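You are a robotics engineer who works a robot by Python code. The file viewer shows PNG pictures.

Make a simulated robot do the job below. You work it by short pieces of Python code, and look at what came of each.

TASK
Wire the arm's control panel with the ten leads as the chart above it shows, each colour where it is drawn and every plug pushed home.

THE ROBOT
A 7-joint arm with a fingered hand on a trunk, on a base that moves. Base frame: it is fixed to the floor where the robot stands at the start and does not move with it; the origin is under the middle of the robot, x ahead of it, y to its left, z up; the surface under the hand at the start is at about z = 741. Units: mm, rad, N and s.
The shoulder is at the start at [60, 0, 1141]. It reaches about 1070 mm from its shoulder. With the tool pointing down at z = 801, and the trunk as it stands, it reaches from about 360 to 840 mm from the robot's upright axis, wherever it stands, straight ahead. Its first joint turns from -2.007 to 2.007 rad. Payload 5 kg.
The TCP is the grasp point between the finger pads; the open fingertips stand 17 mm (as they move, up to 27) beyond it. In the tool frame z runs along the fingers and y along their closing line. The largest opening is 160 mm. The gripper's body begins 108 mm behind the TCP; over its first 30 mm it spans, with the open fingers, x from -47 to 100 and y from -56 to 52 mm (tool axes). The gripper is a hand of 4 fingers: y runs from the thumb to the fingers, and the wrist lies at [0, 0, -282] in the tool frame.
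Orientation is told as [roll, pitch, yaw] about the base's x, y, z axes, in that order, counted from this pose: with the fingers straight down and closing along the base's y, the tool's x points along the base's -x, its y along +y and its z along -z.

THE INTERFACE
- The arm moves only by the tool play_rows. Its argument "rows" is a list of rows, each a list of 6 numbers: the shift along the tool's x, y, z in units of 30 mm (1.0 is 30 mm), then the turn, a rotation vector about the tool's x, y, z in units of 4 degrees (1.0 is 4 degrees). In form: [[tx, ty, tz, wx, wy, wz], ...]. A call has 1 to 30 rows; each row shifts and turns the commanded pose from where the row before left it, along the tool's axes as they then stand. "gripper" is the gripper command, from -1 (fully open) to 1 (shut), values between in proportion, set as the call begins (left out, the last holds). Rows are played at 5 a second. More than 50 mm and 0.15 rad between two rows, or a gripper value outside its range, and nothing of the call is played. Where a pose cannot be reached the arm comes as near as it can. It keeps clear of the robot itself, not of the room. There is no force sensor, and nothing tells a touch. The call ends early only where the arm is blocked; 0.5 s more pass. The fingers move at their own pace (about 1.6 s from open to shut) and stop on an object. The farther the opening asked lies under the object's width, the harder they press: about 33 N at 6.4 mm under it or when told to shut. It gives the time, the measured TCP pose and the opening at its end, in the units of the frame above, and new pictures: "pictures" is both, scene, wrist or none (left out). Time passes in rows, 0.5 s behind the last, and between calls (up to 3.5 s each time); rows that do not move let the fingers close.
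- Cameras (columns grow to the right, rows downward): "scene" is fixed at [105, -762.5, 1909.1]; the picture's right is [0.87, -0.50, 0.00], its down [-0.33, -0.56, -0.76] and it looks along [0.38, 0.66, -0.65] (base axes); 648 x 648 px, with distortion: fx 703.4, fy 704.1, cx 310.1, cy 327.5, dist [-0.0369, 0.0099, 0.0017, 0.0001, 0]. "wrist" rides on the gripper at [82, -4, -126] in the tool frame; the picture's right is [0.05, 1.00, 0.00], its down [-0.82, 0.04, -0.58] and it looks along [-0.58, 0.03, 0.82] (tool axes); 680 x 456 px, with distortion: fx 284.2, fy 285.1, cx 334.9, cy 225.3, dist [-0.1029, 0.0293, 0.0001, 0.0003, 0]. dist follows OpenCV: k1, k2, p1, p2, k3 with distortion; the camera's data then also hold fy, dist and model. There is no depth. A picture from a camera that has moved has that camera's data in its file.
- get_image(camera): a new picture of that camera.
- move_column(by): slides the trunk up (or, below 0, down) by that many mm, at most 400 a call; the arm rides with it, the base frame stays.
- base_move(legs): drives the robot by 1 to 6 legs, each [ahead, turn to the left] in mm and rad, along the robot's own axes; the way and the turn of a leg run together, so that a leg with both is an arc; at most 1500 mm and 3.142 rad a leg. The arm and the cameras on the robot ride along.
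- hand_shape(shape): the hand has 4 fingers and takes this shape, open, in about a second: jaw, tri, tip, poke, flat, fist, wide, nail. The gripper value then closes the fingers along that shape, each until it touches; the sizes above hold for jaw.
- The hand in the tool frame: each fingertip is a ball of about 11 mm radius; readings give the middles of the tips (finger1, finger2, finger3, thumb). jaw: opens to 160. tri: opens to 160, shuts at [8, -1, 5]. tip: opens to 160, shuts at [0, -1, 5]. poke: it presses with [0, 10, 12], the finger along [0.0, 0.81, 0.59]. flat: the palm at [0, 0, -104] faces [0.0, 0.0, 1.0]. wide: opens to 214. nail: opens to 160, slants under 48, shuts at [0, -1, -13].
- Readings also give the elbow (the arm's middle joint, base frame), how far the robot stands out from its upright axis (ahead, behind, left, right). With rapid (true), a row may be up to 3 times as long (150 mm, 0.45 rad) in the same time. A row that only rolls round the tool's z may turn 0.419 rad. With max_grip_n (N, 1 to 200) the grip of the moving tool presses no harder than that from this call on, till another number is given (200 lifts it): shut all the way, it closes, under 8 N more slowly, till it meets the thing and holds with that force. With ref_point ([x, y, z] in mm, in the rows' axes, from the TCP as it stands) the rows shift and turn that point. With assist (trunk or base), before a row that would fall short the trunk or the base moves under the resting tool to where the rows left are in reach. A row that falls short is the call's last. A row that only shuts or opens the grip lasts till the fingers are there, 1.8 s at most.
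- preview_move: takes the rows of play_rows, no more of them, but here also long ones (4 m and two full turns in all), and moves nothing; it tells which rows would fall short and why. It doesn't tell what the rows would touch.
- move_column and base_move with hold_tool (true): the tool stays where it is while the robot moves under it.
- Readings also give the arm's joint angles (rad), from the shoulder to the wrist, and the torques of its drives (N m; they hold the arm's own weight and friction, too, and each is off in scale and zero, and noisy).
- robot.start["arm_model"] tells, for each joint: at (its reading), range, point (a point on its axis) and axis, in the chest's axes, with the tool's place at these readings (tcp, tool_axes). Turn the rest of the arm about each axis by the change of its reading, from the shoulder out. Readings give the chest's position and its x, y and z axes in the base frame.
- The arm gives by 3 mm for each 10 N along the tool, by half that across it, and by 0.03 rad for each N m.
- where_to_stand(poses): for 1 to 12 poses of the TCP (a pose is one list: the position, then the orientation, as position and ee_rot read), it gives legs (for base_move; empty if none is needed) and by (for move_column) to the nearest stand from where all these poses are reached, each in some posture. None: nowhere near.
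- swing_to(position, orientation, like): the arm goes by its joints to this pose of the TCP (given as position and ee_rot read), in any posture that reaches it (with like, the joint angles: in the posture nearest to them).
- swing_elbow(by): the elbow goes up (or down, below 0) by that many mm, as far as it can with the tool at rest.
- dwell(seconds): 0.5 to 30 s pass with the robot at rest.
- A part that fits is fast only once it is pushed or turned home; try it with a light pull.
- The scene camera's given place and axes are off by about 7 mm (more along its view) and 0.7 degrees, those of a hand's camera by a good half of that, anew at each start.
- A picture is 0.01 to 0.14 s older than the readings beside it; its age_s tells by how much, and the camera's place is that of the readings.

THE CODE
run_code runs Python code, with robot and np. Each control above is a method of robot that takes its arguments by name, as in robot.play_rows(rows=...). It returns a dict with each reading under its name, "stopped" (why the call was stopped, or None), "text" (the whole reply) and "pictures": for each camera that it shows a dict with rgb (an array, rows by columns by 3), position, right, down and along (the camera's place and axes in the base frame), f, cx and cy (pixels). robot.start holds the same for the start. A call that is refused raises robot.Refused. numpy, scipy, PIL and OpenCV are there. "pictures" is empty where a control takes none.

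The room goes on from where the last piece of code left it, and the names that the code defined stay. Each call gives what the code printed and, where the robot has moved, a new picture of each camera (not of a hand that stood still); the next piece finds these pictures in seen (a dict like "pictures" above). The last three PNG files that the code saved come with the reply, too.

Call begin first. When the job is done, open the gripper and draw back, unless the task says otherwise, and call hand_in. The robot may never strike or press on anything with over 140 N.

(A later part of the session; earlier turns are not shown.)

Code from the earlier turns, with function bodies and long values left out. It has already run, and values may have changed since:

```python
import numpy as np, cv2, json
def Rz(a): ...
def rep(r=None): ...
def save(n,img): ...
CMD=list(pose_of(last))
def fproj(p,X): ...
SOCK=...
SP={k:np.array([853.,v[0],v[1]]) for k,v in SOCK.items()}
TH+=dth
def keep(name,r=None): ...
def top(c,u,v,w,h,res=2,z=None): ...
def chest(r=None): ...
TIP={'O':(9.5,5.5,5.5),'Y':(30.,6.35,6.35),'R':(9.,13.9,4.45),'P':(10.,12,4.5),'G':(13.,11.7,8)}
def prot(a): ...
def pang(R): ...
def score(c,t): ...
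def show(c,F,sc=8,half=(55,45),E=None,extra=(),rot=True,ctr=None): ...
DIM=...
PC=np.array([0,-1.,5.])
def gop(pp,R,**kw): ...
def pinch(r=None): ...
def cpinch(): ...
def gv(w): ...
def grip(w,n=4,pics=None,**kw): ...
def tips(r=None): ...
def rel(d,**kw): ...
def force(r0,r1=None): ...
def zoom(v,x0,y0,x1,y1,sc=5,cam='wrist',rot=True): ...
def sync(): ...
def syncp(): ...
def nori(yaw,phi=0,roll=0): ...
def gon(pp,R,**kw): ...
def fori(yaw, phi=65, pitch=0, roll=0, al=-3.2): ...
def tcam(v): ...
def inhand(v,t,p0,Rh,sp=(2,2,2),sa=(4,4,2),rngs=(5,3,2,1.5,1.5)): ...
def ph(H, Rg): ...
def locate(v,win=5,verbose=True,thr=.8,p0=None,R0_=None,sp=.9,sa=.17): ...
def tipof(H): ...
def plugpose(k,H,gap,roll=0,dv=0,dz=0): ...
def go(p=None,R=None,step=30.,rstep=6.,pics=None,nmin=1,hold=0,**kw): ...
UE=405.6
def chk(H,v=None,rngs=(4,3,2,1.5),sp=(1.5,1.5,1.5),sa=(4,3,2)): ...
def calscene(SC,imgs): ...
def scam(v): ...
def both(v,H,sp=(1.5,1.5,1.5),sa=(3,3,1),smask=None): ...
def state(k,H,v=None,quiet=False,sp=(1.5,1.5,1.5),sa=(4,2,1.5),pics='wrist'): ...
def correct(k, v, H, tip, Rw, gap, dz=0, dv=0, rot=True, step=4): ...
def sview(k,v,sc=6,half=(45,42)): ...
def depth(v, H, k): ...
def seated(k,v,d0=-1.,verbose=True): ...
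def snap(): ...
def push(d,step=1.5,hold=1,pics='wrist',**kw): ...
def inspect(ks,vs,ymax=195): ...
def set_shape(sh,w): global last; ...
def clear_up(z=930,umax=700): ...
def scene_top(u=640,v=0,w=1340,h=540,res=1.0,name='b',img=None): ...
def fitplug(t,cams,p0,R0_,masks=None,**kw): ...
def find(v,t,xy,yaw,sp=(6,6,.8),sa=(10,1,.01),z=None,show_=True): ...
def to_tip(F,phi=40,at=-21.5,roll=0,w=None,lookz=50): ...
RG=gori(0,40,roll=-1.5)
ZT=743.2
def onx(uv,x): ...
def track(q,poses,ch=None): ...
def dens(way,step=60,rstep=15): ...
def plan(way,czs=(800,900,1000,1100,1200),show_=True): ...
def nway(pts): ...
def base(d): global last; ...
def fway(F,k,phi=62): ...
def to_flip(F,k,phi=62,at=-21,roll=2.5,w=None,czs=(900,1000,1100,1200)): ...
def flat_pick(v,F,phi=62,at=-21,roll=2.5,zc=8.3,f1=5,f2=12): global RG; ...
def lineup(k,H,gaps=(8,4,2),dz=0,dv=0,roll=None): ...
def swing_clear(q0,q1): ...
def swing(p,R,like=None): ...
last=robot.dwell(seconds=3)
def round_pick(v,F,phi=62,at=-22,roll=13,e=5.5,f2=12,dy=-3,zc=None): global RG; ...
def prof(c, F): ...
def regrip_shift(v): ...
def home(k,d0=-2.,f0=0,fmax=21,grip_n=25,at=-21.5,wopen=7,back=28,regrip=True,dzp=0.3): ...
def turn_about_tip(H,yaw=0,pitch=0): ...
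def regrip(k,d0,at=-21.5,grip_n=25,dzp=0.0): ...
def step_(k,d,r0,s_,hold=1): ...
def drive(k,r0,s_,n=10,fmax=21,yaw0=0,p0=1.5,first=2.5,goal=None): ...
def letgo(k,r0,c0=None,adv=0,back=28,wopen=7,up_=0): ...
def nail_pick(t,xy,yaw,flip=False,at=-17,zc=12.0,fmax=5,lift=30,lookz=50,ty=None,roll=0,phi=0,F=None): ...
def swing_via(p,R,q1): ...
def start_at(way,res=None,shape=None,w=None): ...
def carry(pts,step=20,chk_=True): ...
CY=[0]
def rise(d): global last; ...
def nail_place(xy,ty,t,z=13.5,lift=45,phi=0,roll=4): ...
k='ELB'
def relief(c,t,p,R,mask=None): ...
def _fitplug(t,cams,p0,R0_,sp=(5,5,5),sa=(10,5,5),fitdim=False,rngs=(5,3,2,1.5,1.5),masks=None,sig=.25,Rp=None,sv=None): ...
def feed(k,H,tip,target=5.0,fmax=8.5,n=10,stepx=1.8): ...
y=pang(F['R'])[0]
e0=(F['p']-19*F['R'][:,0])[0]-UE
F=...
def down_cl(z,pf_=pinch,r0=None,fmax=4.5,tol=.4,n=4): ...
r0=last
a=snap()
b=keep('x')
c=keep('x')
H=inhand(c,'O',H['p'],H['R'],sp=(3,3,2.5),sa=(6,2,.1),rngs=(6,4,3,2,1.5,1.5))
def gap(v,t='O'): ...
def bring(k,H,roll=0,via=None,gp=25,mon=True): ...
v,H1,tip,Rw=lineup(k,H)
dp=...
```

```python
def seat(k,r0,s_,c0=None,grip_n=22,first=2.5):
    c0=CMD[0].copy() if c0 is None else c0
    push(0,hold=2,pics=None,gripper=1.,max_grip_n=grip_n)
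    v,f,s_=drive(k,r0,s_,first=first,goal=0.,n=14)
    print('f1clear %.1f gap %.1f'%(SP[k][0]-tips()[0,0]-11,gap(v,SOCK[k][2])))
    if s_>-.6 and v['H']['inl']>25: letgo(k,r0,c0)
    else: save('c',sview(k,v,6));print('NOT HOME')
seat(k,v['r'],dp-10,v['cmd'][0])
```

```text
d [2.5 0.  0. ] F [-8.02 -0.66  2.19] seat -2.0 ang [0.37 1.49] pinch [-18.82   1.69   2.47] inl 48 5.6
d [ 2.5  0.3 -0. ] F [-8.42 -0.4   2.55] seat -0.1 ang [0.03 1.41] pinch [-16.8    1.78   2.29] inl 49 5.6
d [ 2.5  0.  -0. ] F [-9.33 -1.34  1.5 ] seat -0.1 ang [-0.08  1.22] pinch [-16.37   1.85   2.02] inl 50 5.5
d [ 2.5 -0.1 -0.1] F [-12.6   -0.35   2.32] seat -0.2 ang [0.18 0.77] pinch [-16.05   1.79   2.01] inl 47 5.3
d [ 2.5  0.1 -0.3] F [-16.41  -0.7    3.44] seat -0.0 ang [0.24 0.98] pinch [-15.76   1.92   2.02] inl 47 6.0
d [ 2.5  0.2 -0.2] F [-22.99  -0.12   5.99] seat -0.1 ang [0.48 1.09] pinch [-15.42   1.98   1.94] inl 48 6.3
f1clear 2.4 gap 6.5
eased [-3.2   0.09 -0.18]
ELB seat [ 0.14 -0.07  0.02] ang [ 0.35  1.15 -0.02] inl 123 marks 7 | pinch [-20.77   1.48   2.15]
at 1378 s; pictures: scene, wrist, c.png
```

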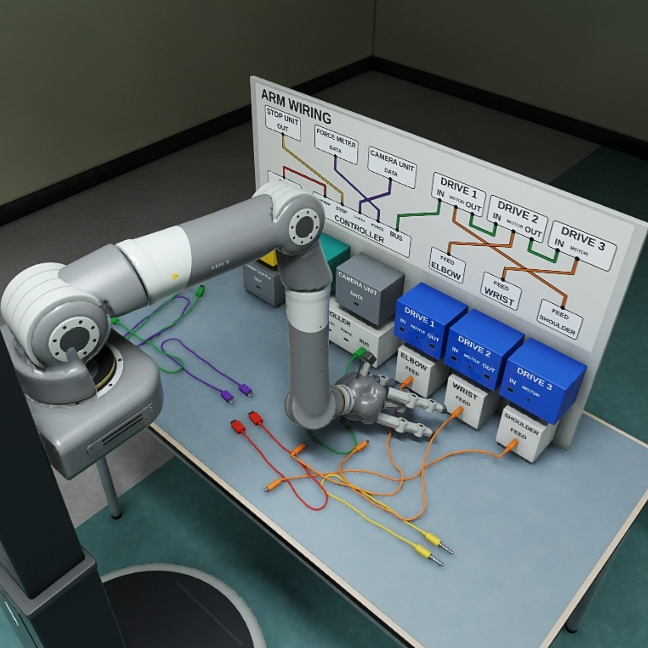

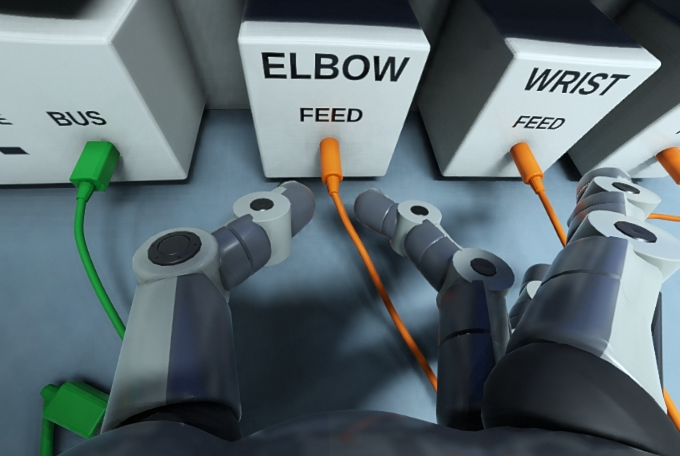

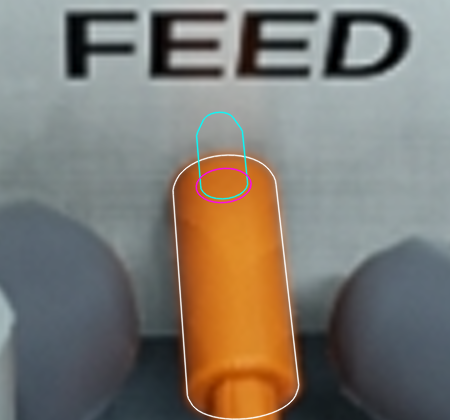

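```python
rel([-35,10,5],step=10);go(np.array([750,-170,900.]),fori(0,45),step=20)
for vs in (-300,-150,0,100,200,300):
  for yw in (-100,-125):
    Fq=dict(p=np.array([432,vs,749.]),R=prot([yw,0,0]))
    res=plan(fway(Fq,'CFORCE'),(1100,1200,1300,1370),show_=False)
    print(vs,yw,[(r[1],round(r[3],2),round(r[4],2)) for r in res[:2]])
scene_top(640,130,1000,540,1.2,'b');
```

```text
-300 -100 [(1370, np.float64(0.46), np.float64(1.27)), (1300, np.float64(0.3), np.float64(1.26))]
-300 -125 [(1370, np.float64(0.48), np.float64(1.23)), (1300, np.float64(0.39), np.float64(1.24))]
-150 -100 [(1370, np.float64(0.5), np.float64(1.11)), (1300, np.float64(0.35), np.float64(1.11))]
-150 -125 [(1370, np.float64(0.13), np.float64(1.22)), (1300, np.float64(0.11), np.float64(1.23))]
0 -100 [(1370, np.float64(0.02), np.float64(1.2)), (1300, np.float64(0.0), np.float64(1.2))]
0 -125 [(1100, np.float64(-0.42), np.float64(1.12)), (1200, np.float64(-0.51), np.float64(1.26))]
100 -100 [(1100, np.float64(-0.42), np.float64(1.12)), (1200, np.float64(-0.51), np.float64(1.26))]
100 -125 [(1100, np.float64(-0.42), np.float64(1.12)), (1200, np.float64(-0.51), np.float64(1.26))]
200 -100 [(1100, np.float64(-0.42), np.float64(1.12)), (1200, np.float64(-0.51), np.float64(1.26))]
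200 -125 [(1100, np.float64(-0.42), np.float64(1.12)), (1200, np.float64(-0.51), np.float64(1.26))]
300 -100 [(1100, np.float64(-0.42), np.float64(1.12)), (1200, np.float64(-0.51), np.float64(1.26))]
300 -125 [(1100, np.float64(-0.42), np.float64(1.12)), (1200, np.float64(-0.51), np.float64(1.26))]
at 1381 s; pictures: scene, wrist, b.png
```

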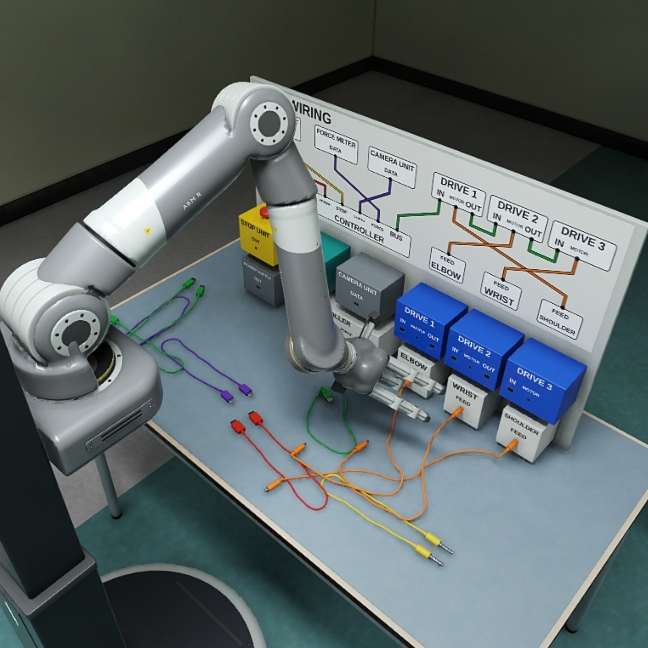

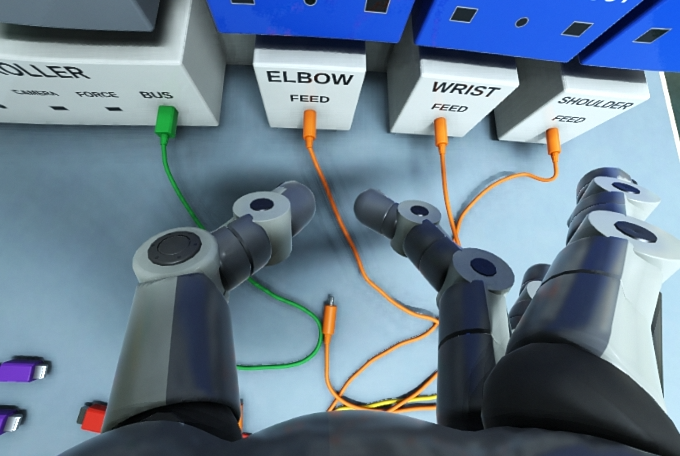

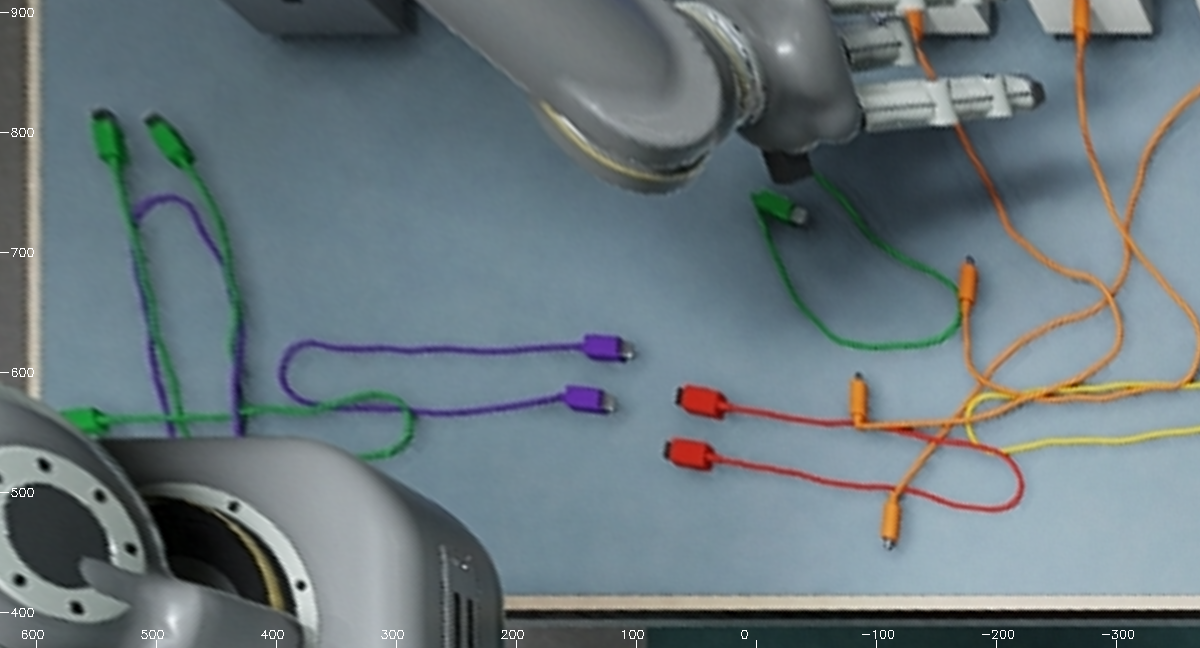

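```python
go(np.array([680,-150,1000.]),fori(0,15),step=25)
go(np.array([600,-100,1080.]),fori(0,5),step=25);rep()
print(last['stands out'],last['robot x, y, heading'],chest()[0])
ch0=chest
def plan_at(way,bv,bu=131,czs=(1100,1200,1300,1370)):
    global chest
    chest=lambda r=None:(np.array([bu,bv,1200.]),np.eye(3))
    try: res=plan(way,czs,show_=False)
    finally: chest=ch0
    return [(r[1],round(float(r[3]),2)) for r in res[:2]]
for bv in (180,230):
    print('base v',bv)
    for kk,vs,yw in (('PS',90,-110),('STOP',50,-115),('D3IN',-430,-115),('D2IN',-300,-115)):
        print(kk,plan_at(fway(dict(p=np.array([432,vs,749.]),R=prot([yw,0,0])),kk),bv))
    print('yellow',plan_at(nway([(545,-420,150,-90),(545,-420,12,-90)]),bv,czs=(900,1000,1100)))
```

```text
t=1385 p [ 597.58 -101.23 1079.9 ] yaw 179.4 tilt -5.2 roll 3.5 open 19.1 stop None q [1.07, 0.403, 0.927, 2.288, -0.852, 0.703, 1.768]
[558.0, 302.0, 345.0, 345.0] [125.9, 40.4, 0.301] [ 131.7     2.48 1299.7 ]
base v 180
PS [(1370, 0.16), (1300, 0.14)]
STOP [(1370, 0.21), (1300, 0.19)]
D3IN [(1300, 0.36), (1370, 0.33)]
D2IN [(1370, 0.53), (1300, 0.4)]
yellow [(1100, 0.92), (1000, 0.92)]
base v 230
PS [(1370, 0.32), (1300, 0.3)]
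STOP [(1370, 0.36), (1300, 0.26)]
D3IN [(1300, 0.07), (1200, 0.08)]
D2IN [(1300, 0.49), (1370, 0.62)]
yellow [(1100, 0.8), (1000, 0.68)]
at 1385 s; pictures: scene, wrist
```

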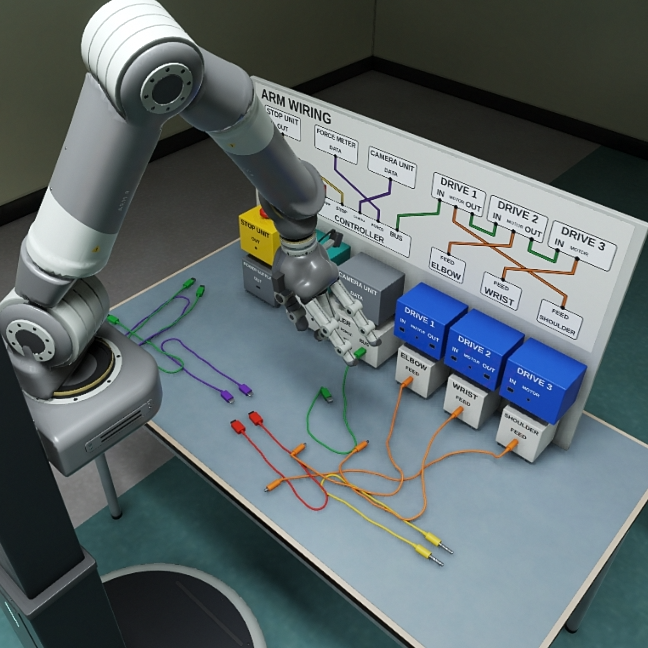

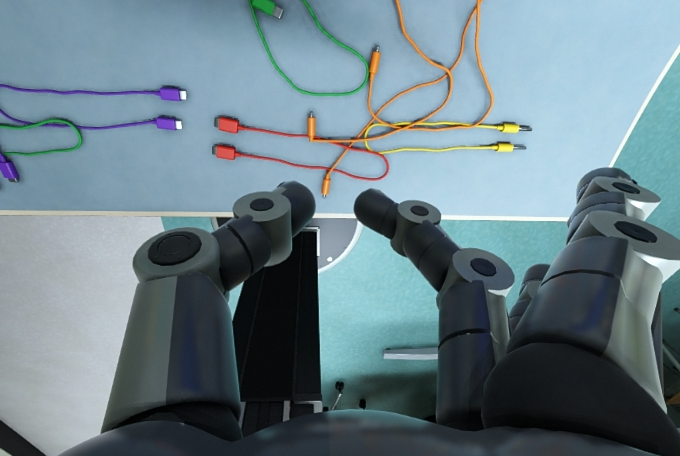

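```python
h0=last['robot x, y, heading'][2]
last=robot.base_move(legs=[[0,float(TH+np.pi/2-h0)]]);print(last['robot x, y, heading'],last['stopped'])
if not last['stopped']:
    last=robot.base_move(legs=[[195.,0]]);print(last['robot x, y, heading'],last['stopped'])
    last=robot.base_move(legs=[[0,float(TH-last['robot x, y, heading'][2])]]);print(last['robot x, y, heading'],last['stopped'])
sync();print(chest());rep()
gop(np.array([760,120,860.]),fori(0,55),step=20,hold=2,pics='both');v=keep('v');locate(v,win=10,sp=4,sa=.8);locate(v)
```

```text
[125.1, 40.2, 1.858] None
[73.0, 221.2, 1.861] None
[73.0, 223.5, 0.281] None
(array([ 133.21,  195.91, 1299.8 ]), array([[ 1.  ,  0.01,  0.  ],
       [-0.01,  1.  , -0.  ],
       [-0.  ,  0.  ,  1.  ]]))
t=1395 p [ 597.21   84.1  1080.5 ] yaw 178.9 tilt -5.0 roll 3.4 open 19.1 stop None q [1.072, 0.407, 0.927, 2.285, -0.848, 0.707, 1.751]
loc n 18 res 0.07/0.24 dp [-1.05  0.3  -0.31] dR [ 0.   -0.31 -0.02] sd [0.09 0.06 0.19]
loc n 18 res 0.07/0.24 dp [-0.98  0.3  -0.13] dR [ 0.   -0.22 -0.02] sd [0.08 0.06 0.17]
at 1400 s; pictures: scene, wrist
```

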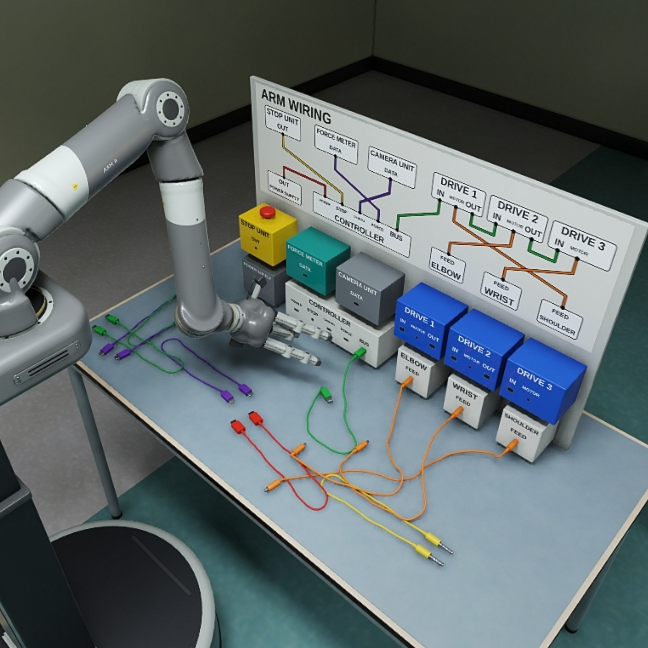

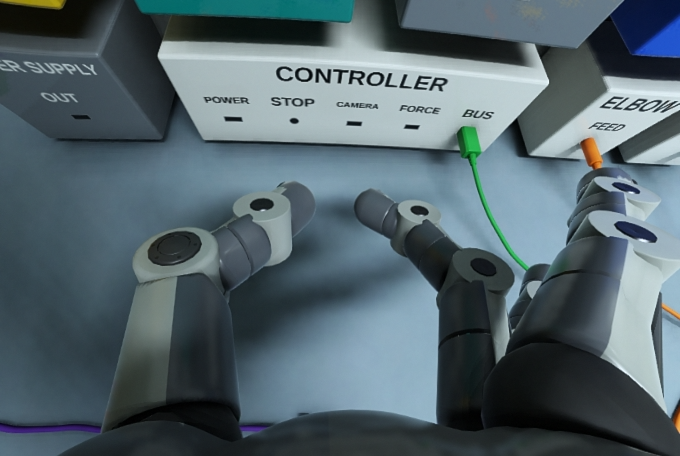

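```python
def stage(t,xy,yaw,mid,dest,ty0=None,tyd=None,czs=(900,1000,1100,1200,1300),roll=4,fmax=5,at=-17,h0=170,place=True,phi=0):
    ty0=yaw if ty0 is None else ty0;a=np.radians(yaw);c=np.array(xy)+at*np.array([np.cos(a),np.sin(a)])
    pts=[(min(c[0],720),c[1],h0,ty0),(c[0],c[1],12,ty0)]+list(mid)+[(dest[0],dest[1],32,dest[2])]
    way=nway(pts);res=plan(way,czs)
    start_at(way,res,'nail',DIM[t][1]+12)
    F=nail_pick(t,xy,yaw,roll=roll,fmax=fmax,at=at,flip=abs((ty0-yaw+180)%360-180)>90,phi=phi)
    y=pang(F['R'])[0];CY[0]=ty0+((y-yaw+180)%360-180)
    carry([None]+pts[2:],step=16)
    if place: return place_(t,dest,abs((ty0-yaw+180)%360-180)>90)
def place_(t,dest,flip=False,at=-17):
    v=nail_place(dest[:2],dest[2],t);yw=(dest[2]+(180 if flip else 0)+180)%360-180;a=np.radians(yw)
    F=find(v,t,np.array(dest[:2])-at*np.array([np.cos(a),np.sin(a)]),yw,sa=(14,1,.01))
    print('e0 %.1f'%((F['p']-20*F['R'][:,0])[0]-UE));save('b',top(v['cam'],dest[0]+30,dest[1]+30,240,160,3))
    return F
go(np.array([700,150,950.]),fori(0,40),step=25)
F=stage('P',(578,125),-92,[(540,110,70,-98),(440,10,50,-104)],(432,-40,-103))
```

```text
plan cz 900 margin 0.15 q6min 0.90 [ 0.13 -0.07 -0.    2.02 -0.4   1.42 -0.5 ] [ 0.77 -0.04  0.    2.37 -0.25  0.94 -0.79]
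plan cz 1000 margin 0.05 q6min 0.57 [ 0.13  0.03 -0.    2.18 -0.29  1.09 -0.39] [ 0.77  0.2  -0.    2.45 -0.15  0.57 -0.69]
swing [-0.394, 0.209, -0.562, 2.26, -0.044, 0.827, -0.475] [ 0.51 -0.11  0.1 ] [ 0.18  0.17 -0.06]
P p [574.17 126.   749.26] ang [-97.    -0.34  -0.  ] dim [27.9 16.6 11.2  2.2] n 110 109 mad 0.15 sd [0.06 0.34 0.53 0.18 0.95 0.01]
down 12.8 [0.04 0.2  3.35] tips [23.54 14.04 22.92 11.98]
shut 13.2
up 10.2
margin 0.04 q6 0.29
carried [0.429, 0.468, -0.356, 2.454, 0.49, 0.333, -1.166] 9.7
P p [426.75 -57.6  748.64] ang [-103.12   -0.21   -0.  ] dim [27.9 16.6 11.2  2.2] n 108 107 mad 0.08 sd [0.08 0.34 0.55 0.19 0.96 0.01]
e0 25.7
at 1434 s; pictures: scene, wrist, a.png, b.png
```

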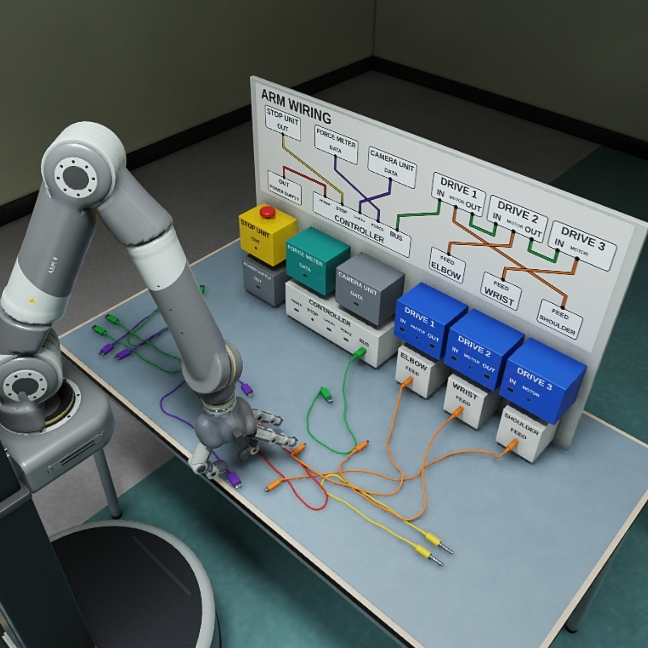

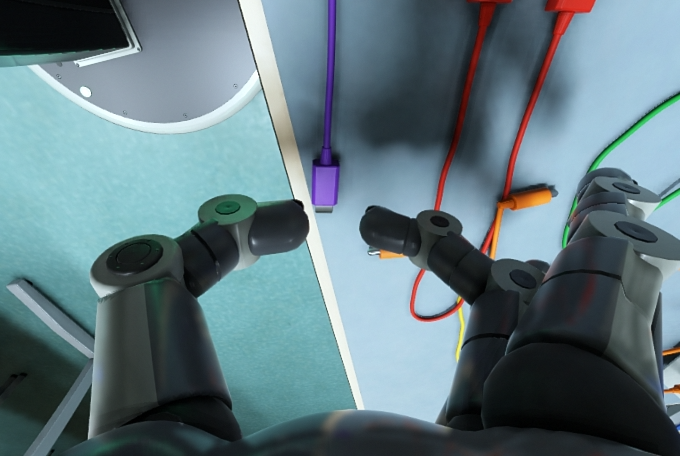

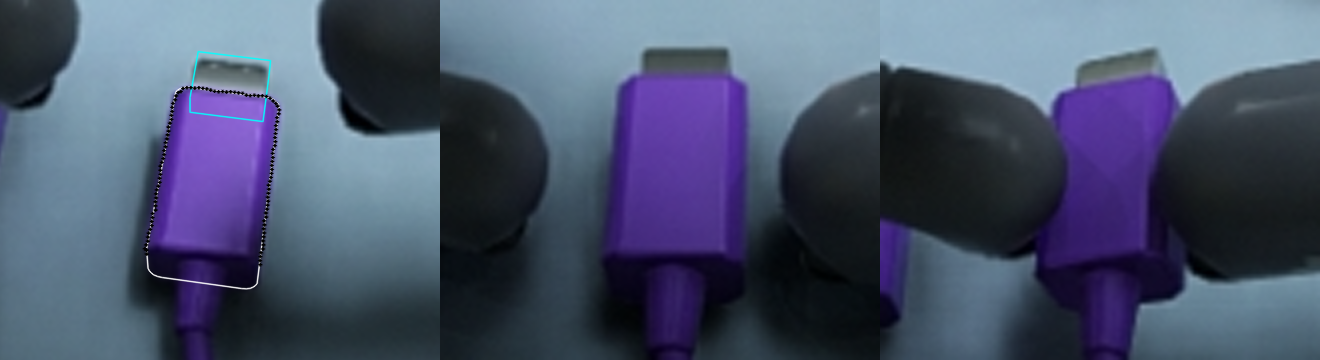

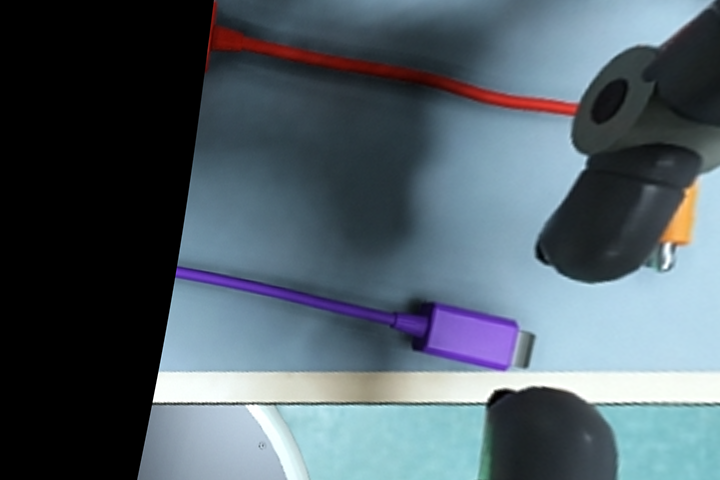

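```python
def flat_pick(v,F,phi=62,at=-20,roll=1.5,zc=9.5,f1=5,f2=12,dy=-1.5):
    global RG
    t=F['t'];y=pang(F['R'])[0]
    tgt=F['p']+at*F['R'][:,0];d=tgt-pinch();d[2]=0;pp=cpinch()+d;pp[2]=cpinch()[2]-(pinch()[2]-ZT)+19
    RG=fori(0,phi,roll=roll)
    gop(pp,Rz(y+dy)@RG,step=10,hold=1,gripper=gv(DIM[t][1]+10));r0=last
    d=tgt-pinch();push([d[0],d[1],-4],step=3,pics=None)
    z,f=down_cl(zc,r0=r0,fmax=4);a=snap();print('down %.1f'%z,f,tips()[:,2]-ZT)
    Fa=find(a,t,F['p'],y,sp=(3,3,1),sa=(3,.3,.3),show_=False);p0=a['R'].T@(Fa['p']-a['p']);Rh=a['R'].T@Fa['R'];ph(dict(Fa,p=p0,R=Rh),RG)
    grip(None,7,pics='wrist',max_grip_n=f1);b=keep('x');print('shut',last['opening'],'%.1f'%(pinch()[2]-ZT),force(r0),'gap %.1f'%gap(b,t))
    push([0,0,27],step=4,hold=0,pics=None);syncp();grip(None,3,max_grip_n=f2,pics='both');c=keep('x');print('up',last['opening'],'gap %.1f'%gap(c,t))
    Hb=inhand(b,t,p0,Rh,sp=(2,3,1),sa=(3,1,2));H=inhand(c,t,Hb['p'],Hb['R'],sp=(1.5,1.5,1.5),sa=(3,2,3));ph(H,RG)
    save('a',np.hstack([show(tcam(w),h,5,(44,44),E=h['E'][0],rot=False) for w,h in ((a,dict(Fa,p=p0,R=Rh)),(b,Hb),(c,H))]))
    if H['inl']<25: raise RuntimeError('lost')
    return H
k='CFORCE'
v,F=to_flip(F,k,roll=2.5,czs=(1200,1300,1370))
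H=flat_pick(v,F)
```

```text
plan cz 1370 margin 0.46 q6min 1.19 [-0.03  1.34 -0.    2.09  2.05 -1.19  2.2 ] [ 0.32  1.6  -0.    1.52  0.08 -1.25  1.89]
plan cz 1300 margin 0.29 q6min 1.19 [-0.03  1.15 -0.    2.24  2.08 -1.2   2.15] [ 0.32  1.42 -0.    1.71  0.09 -1.26  1.89]
via 1 [201.88 101.58]
swing [-0.084, 1.344, -0.044, 2.093, 2.063, -1.129, 2.171] [ 0.54 -0.13  0.1 ] [-0.05 -0.23 -0.1 ]
P p [425.95 -57.15 749.37] ang [-103.16   -0.42   -0.  ] dim [27.9 16.6 11.2  2.2] n 104 104 mad 0.06 sd [0.12 0.33 0.57 0.2  0.96 0.01]
down 11.7 [ 0.19 -0.01  7.99] [45.24 11.09 -7.46 11.71]
in hand: front [20.4  -0.6  -5.69] ang [ 1.46 -0.3  -0.31] n 120 117 mad 0.15 sd [0.13 0.35 0.49 0.16 0.3  0.29]
shut 11.8 12.1 [ 4.08 -2.13  8.51] gap 14.1
up 10.5 gap 13.2
in hand: front [20.23  1.53 -6.21] ang [ 1.51 -0.22 -1.11] n 79 77 mad 0.17 sd [0.41 0.11 0.46 0.23 1.64 1.34]
at 1462 s; pictures: scene, wrist, a.png
```

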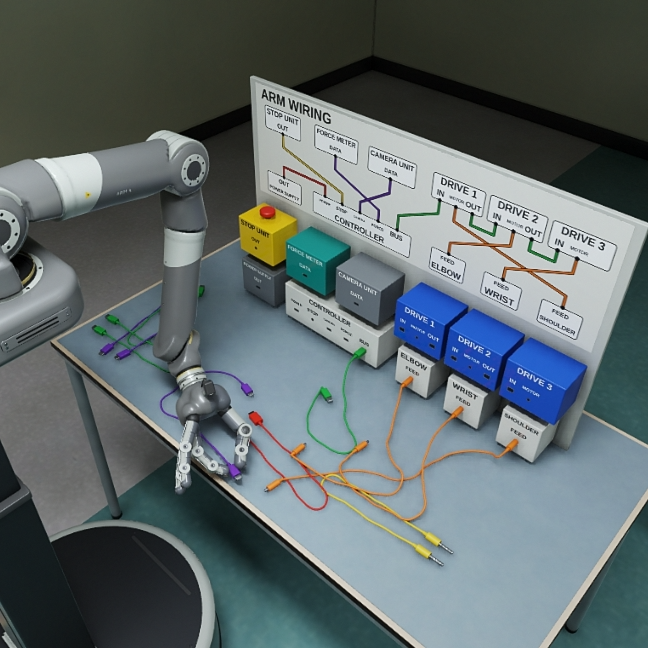

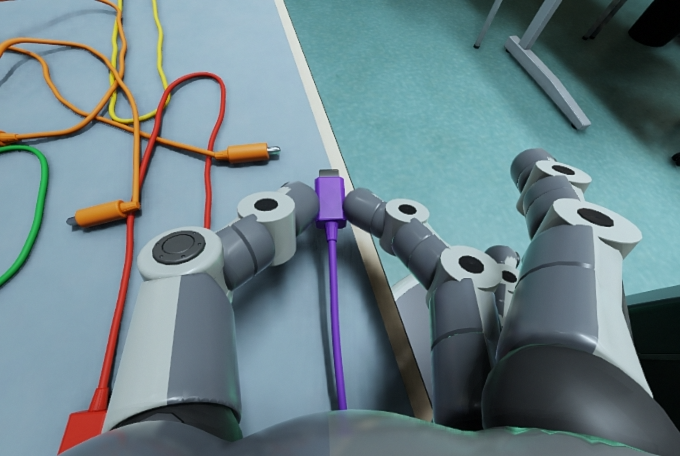

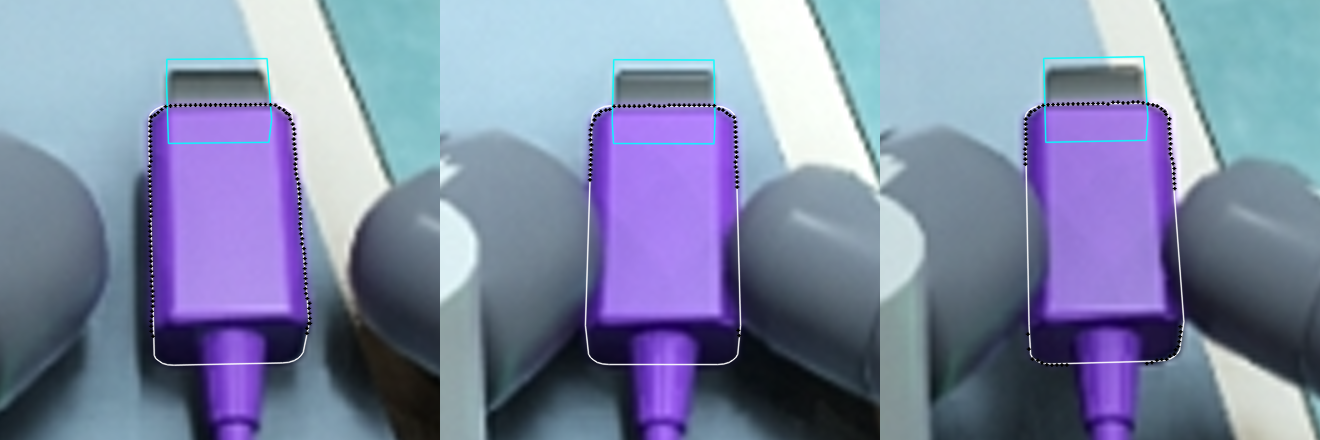

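```python
TIP['P']=(8.0,12,4.5)
def approach(k,H,roll=0,via=None,target=None,**kw):
    bring(k,H,roll,via)
    v,H1,tip,Rw=lineup(k,H)
    print('f1clear %.1f'%(SP[k][0]-tips()[0,0]-11),'hand',pang(CMD[1]@RG.T),'gap %.1f'%gap(v,H['t']))
    if abs(tip[1])>1 or abs(tip[2])>1.3: raise RuntimeError('not lined up')
    dp,f0=feed(k,H1,tip,target=target or 5.0,**kw)
    return v,dp
v0,dp=approach(k,H)
```

```text
q [-0.183, 1.705, -0.473, 1.703, 0.482, -1.527, 2.588] chest 1368.7 gaps [12.4 12.2 12.2]
tip [-26.52   0.74   0.83] ang [ 0.5  -0.03 -0.32] | hand [20.45  1.34 -6.48] [ 2.11 -0.46 -1.47] inl 76 marks 14 open 9.1
tip [-7.93  0.36 -0.08] ang [ 0.69 -0.18 -0.62] | hand [20.29  1.45 -6.35] [ 2.3  -0.66 -1.78] inl 76 marks 13 open 9.1
tip [-3.98 -0.1   0.33] ang [ 0.65  0.1  -0.4 ] | hand [20.44  1.42 -6.53] [ 2.28 -0.36 -1.56] inl 76 marks 13 open 9.1
tip [-1.83 -0.11  0.84] ang [ 0.44  0.64 -0.86] | hand [20.36  1.39 -6.03] [ 2.16  0.21 -1.94] inl 74 marks 11 open 9.1
f1clear 15.5 hand [-2.01  0.21  1.43] gap 12.2
F, Fv, depth, v, z, yaw, pitch, open, f1clear
[[ -0.1  -0.   -0.3  -0.1   0.6   0.5   1.1   9.1  13.4]
 [ -1.8   0.2   0.5   0.1   0.7   0.3   0.5  10.   11.9]
 [ -3.7   0.5   0.9  -0.1   0.5   0.6   0.6  10.6  11.3]
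 [ -5.1   0.8   2.   -0.2   0.5   0.8   0.9  10.7  10. ]
 [ -5.2   0.1   2.5  -0.2   0.7   0.5   1.1  11.    9.4]
 [ -7.2   0.5   3.2  -0.2   0.3   0.4   0.6  11.    6.5]
 [-10.1   0.8   3.6  -0.2   0.2   0.6   1.2  11.2   6.3]]
at 1481 s; pictures: scene, wrist, a.png, b.png
```

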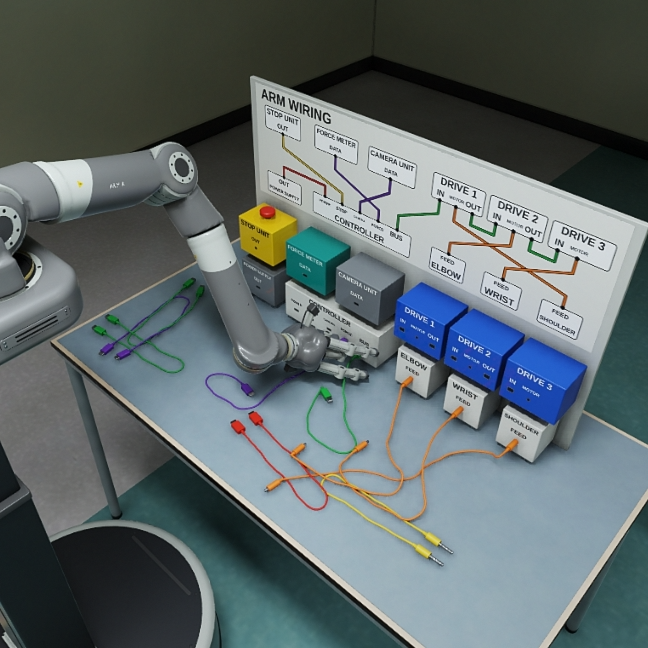

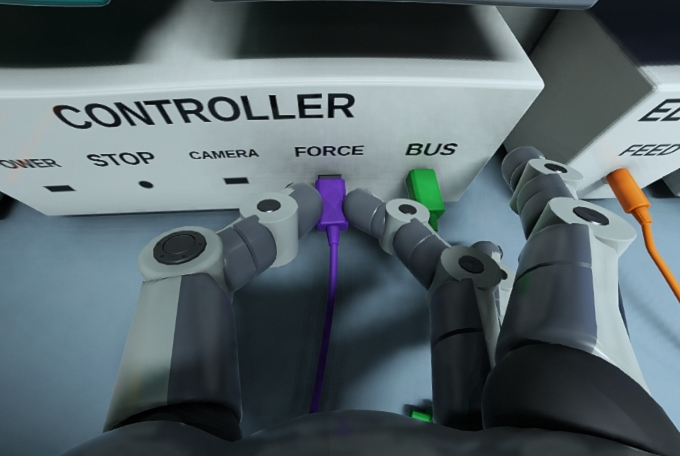

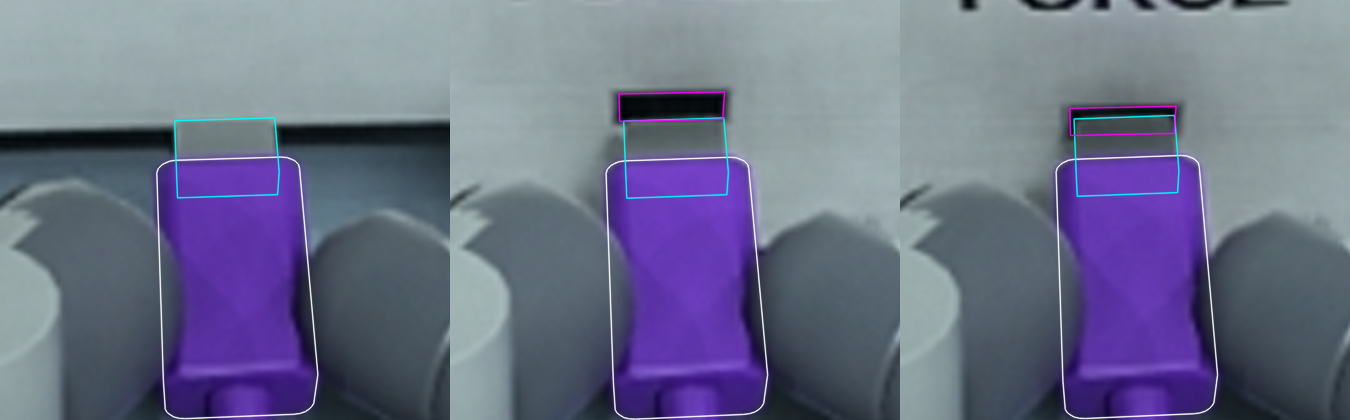

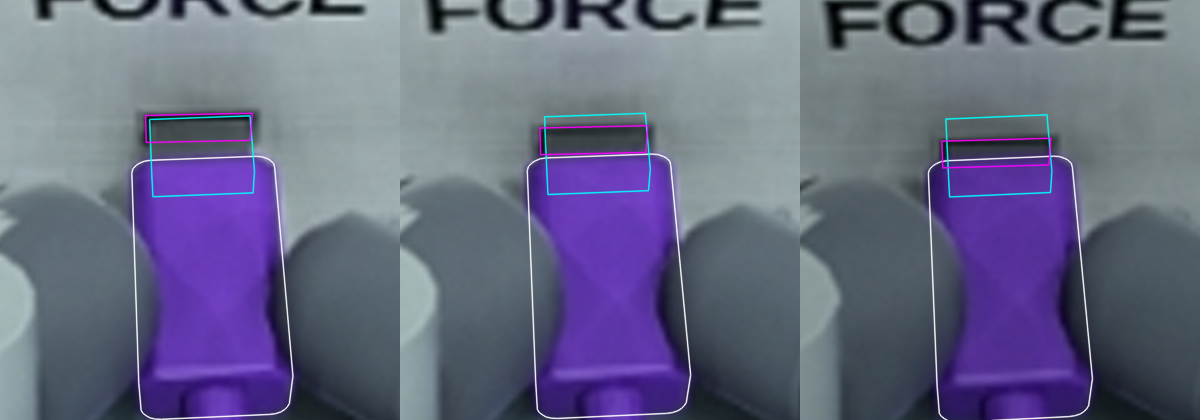

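```python
def reseat(k,r0,d0,wopen=6,at=-21.0,grip_n=24,dzp=0.):
    t=SOCK[k][2];f=-force(r0)[0]
    if f>2: push(-(f-1.5)/1.5,step=3,pics=None)
    push(0,hold=3,pics=None,gripper=gv(DIM[t][1]+wopen),max_grip_n=200)
    v=snap();F=seated(k,v,d0=d0,verbose=False)
    if F['inl']<40 or abs(pang(F['R'])[:2]).max()>10: save('c',sview(k,v,5));raise RuntimeError('not in socket?')
    r1,F=regrip(k,(F['p']-SP[k])[0],at=at,grip_n=grip_n,dzp=dzp);c0=CMD[0].copy()
    v,f,s_=drive(k,r1,(F['p']-SP[k])[0],first=6,goal=0.,n=14)
    print('f1clear %.1f gap %.1f'%(SP[k][0]-tips()[0,0]-11,gap(v,t)))
    if s_>-.7 and v['H']['inl']>25: letgo(k,r1,c0,wopen=wopen)
    else: save('c',sview(k,v,6));print('NOT HOME')
    return r1,c0
r1,c0=reseat(k,v0['r'],dp-TIP['P'][0])
```

```text
CFORCE seat [-4.55 -0.09  0.1 ] ang [-0.67  0.58 -0.53] inl 144 marks 11 | pinch [-23.39  -0.22   5.67]
d [6. 0. 0.] F [-5.47  1.08 -1.36] seat -4.5 ang [0.46 1.68] pinch [-24.07  -0.2   -1.06] inl 86 14.5
d [2.5 0.4 0.1] F [-8.15  0.56 -1.  ] seat -4.4 ang [0.44 1.21] pinch [-23.64  -0.08  -1.03] inl 83 14.5
d [ 2.5  0.4 -0.1] F [-8.87  0.41  0.72] seat -0.6 ang [0.16 1.14] pinch [-19.89   0.11  -1.01] inl 84 14.6
d [ 2.5  0.1 -0.1] F [-13.08   1.37   2.94] seat -0.4 ang [0.17 1.16] pinch [-19.48   0.16  -0.82] inl 85 14.8
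d [ 2.5  0.1 -0.1] F [-13.57   1.57   2.03] seat -0.5 ang [-0.03  1.29] pinch [-19.27   0.23  -1.16] inl 85 15.0
d [ 2.5 -0.  -0.1] F [-17.95   2.34   2.7 ] seat -0.5 ang [0.12 1.15] pinch [-18.81   0.22  -1.58] inl 81 15.0
d [ 2.5  0.1 -0.1] F [-22.58   3.48   5.71] seat -0.5 ang [0.12 0.19] pinch [-18.46   0.26  -1.49] inl 81 15.3
d [0.  0.1 0. ] F [-21.27   2.91   4.25] seat -0.6 ang [0.2  0.05] pinch [-18.46   0.23  -1.6 ] inl 81 15.3
d [ 0.   0.2 -0.6] F [-23.14   2.4    5.63] seat -0.5 ang [0.24 0.46] pinch [-18.35   0.25  -1.66] inl 81 15.4
d [0.  0.2 0. ] F [-22.71   2.63   5.1 ] seat -0.5 ang [-0.01  0.89] pinch [-18.29   0.35  -1.72] inl 81 15.6
d [ 0. -0.  0.] F [-22.18   2.55   4.78] seat -0.5 ang [0.01 1.06] pinch [-18.28   0.36  -1.72] inl 81 15.6
d [ 0.   0.  -0.2] F [-22.17   2.52   4.64] seat -0.5 ang [0.01 1.14] pinch [-18.28   0.37  -1.73] inl 82 15.6
d [ 0.   0.  -0.1] F [-22.02   2.42   4.55] seat -0.5 ang [0.05 0.75] pinch [-18.27   0.37  -1.73] inl 81 15.6
d [ 0.   0.  -0.3] F [-22.1    2.53   6.29] seat -0.6 ang [-0.29  0.83] pinch [-18.01   0.54  -2.27] inl 80 15.7
f1clear 2.5 gap 13.5
eased [-0.9  -0.11 -1.31]
CFORCE seat [-0.4  -0.16  0.18] ang [-0.13  0.62 -0.  ] inl 147 marks 11 | pinch [-22.09   0.55  -1.45]
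at 1503 s; pictures: scene, wrist, c.png
```

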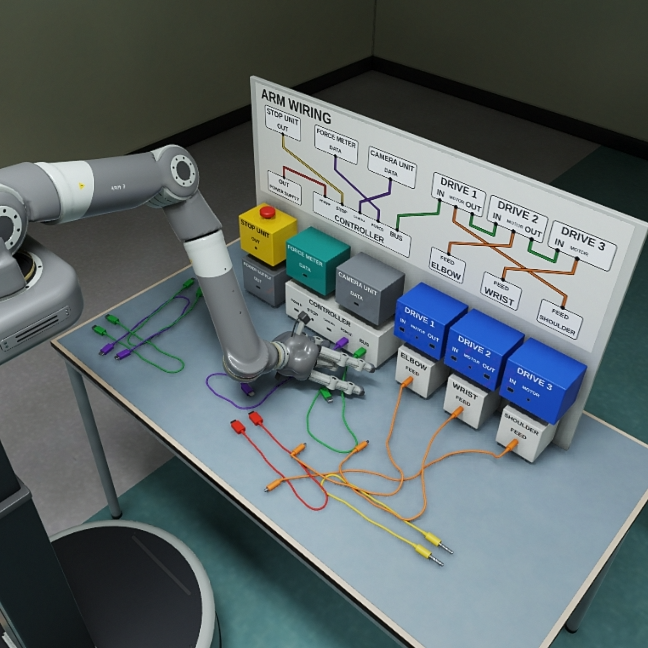

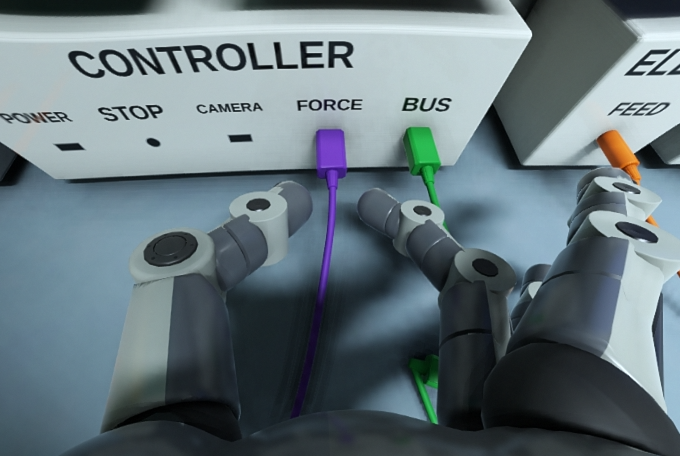

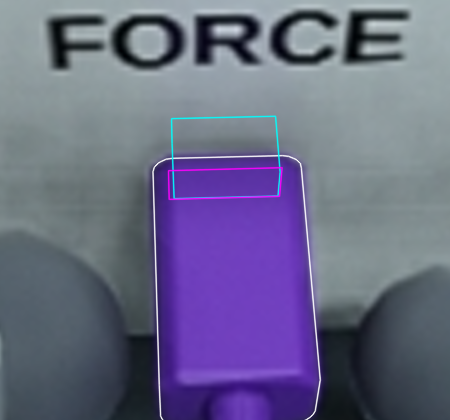

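```python
def drive(k,r0,s_,n=10,fmax=20,yaw0=0,p0=1.2,first=2.5,goal=None):
    t=SOCK[k][2]
    a=np.array([yaw0,p0]);f=force(r0);hist=[s_];dx=first;log=[]
    for i in range(n):
        d=np.array([dx,np.clip(.8*(a[0]-yaw0),-2,2),np.clip(.4*(a[1]-p0),-1,1)])
        if abs(f[1])>5 and f[1]*d[1]<0: d[1]=0
        if abs(f[2])>5 and f[2]*d[2]<0: d[2]=0
        v=push(d,step=2.,hold=1);f=force(r0);F=seated(k,v,d0=min(s_+.5,0),verbose=False)
        if F['inl']<.75*F['n'] or F['inl']<40:
            F2=seated(k,v,d0=min(s_+4,0),verbose=False)
            if F2['inl']<=F['inl']: F2=seated(k,v,d0=min(s_+.5,0),verbose=False)
            F=F2
        s_=(F['p']-SP[k])[0];pw=v['lp']+v['lR']@PC-SP[k];hist.append(s_);a=pang(F['R'])[:2];log.append(np.r_[f,s_,a,pw[0],F['inl']])
        if F['inl']<20: print('poor view');break
        dx=(2.5 if s_<-1 else 3.5) if -f[0]<fmax else 0
        if -f[0]>fmax and s_>-.9 and abs(hist[-1]-hist[-2])<.3: break
    print('F(3) seat yaw pitch pinch inl');print(np.round(log,1))
    return v,f,s_
def retreat(k=None):
    rel([-35,8,4],step=10);c=CMD[0];go(np.array([740,c[1],max(900,c[2]+10)]),fori(0,48),step=20)
retreat()
pts=[(720,440,230,0),(640,470,150,0)];way=nway(pts);res=plan(way,(1000,1100,1200))
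start_at(way,res,'nail',100)
go(hold=2,pics='both');v1=keep('v')
gon([640,470,ZT+150],nori(0),hold=2,pics='both');v2=keep('v')
save('a',top(v1['cam'],640,450,340,440,2.4));save('b',top(v2['cam'],540,450,340,240,3.6))
```

```text
plan cz 1100 margin 0.71 q6min 0.89 [-0.44  0.52 -0.    1.6  -0.33  1.19 -1.46] [-0.56  0.51  0.    1.86 -0.24  0.89 -1.25]
plan cz 1200 margin 0.70 q6min 0.67 [-0.44  0.66 -0.    1.66 -0.25  0.96 -1.39] [-0.56  0.7   0.    1.87 -0.17  0.67 -1.19]
via 2 [ 55.69 110.56]
swing [-0.422, 0.52, 0.028, 1.611, -0.342, 1.18, -1.438] [ 0.24  0.67 -1.3 ] [-0.   -0.34 -0.21]
at 1529 s; pictures: scene, wrist, a.png, b.png
```

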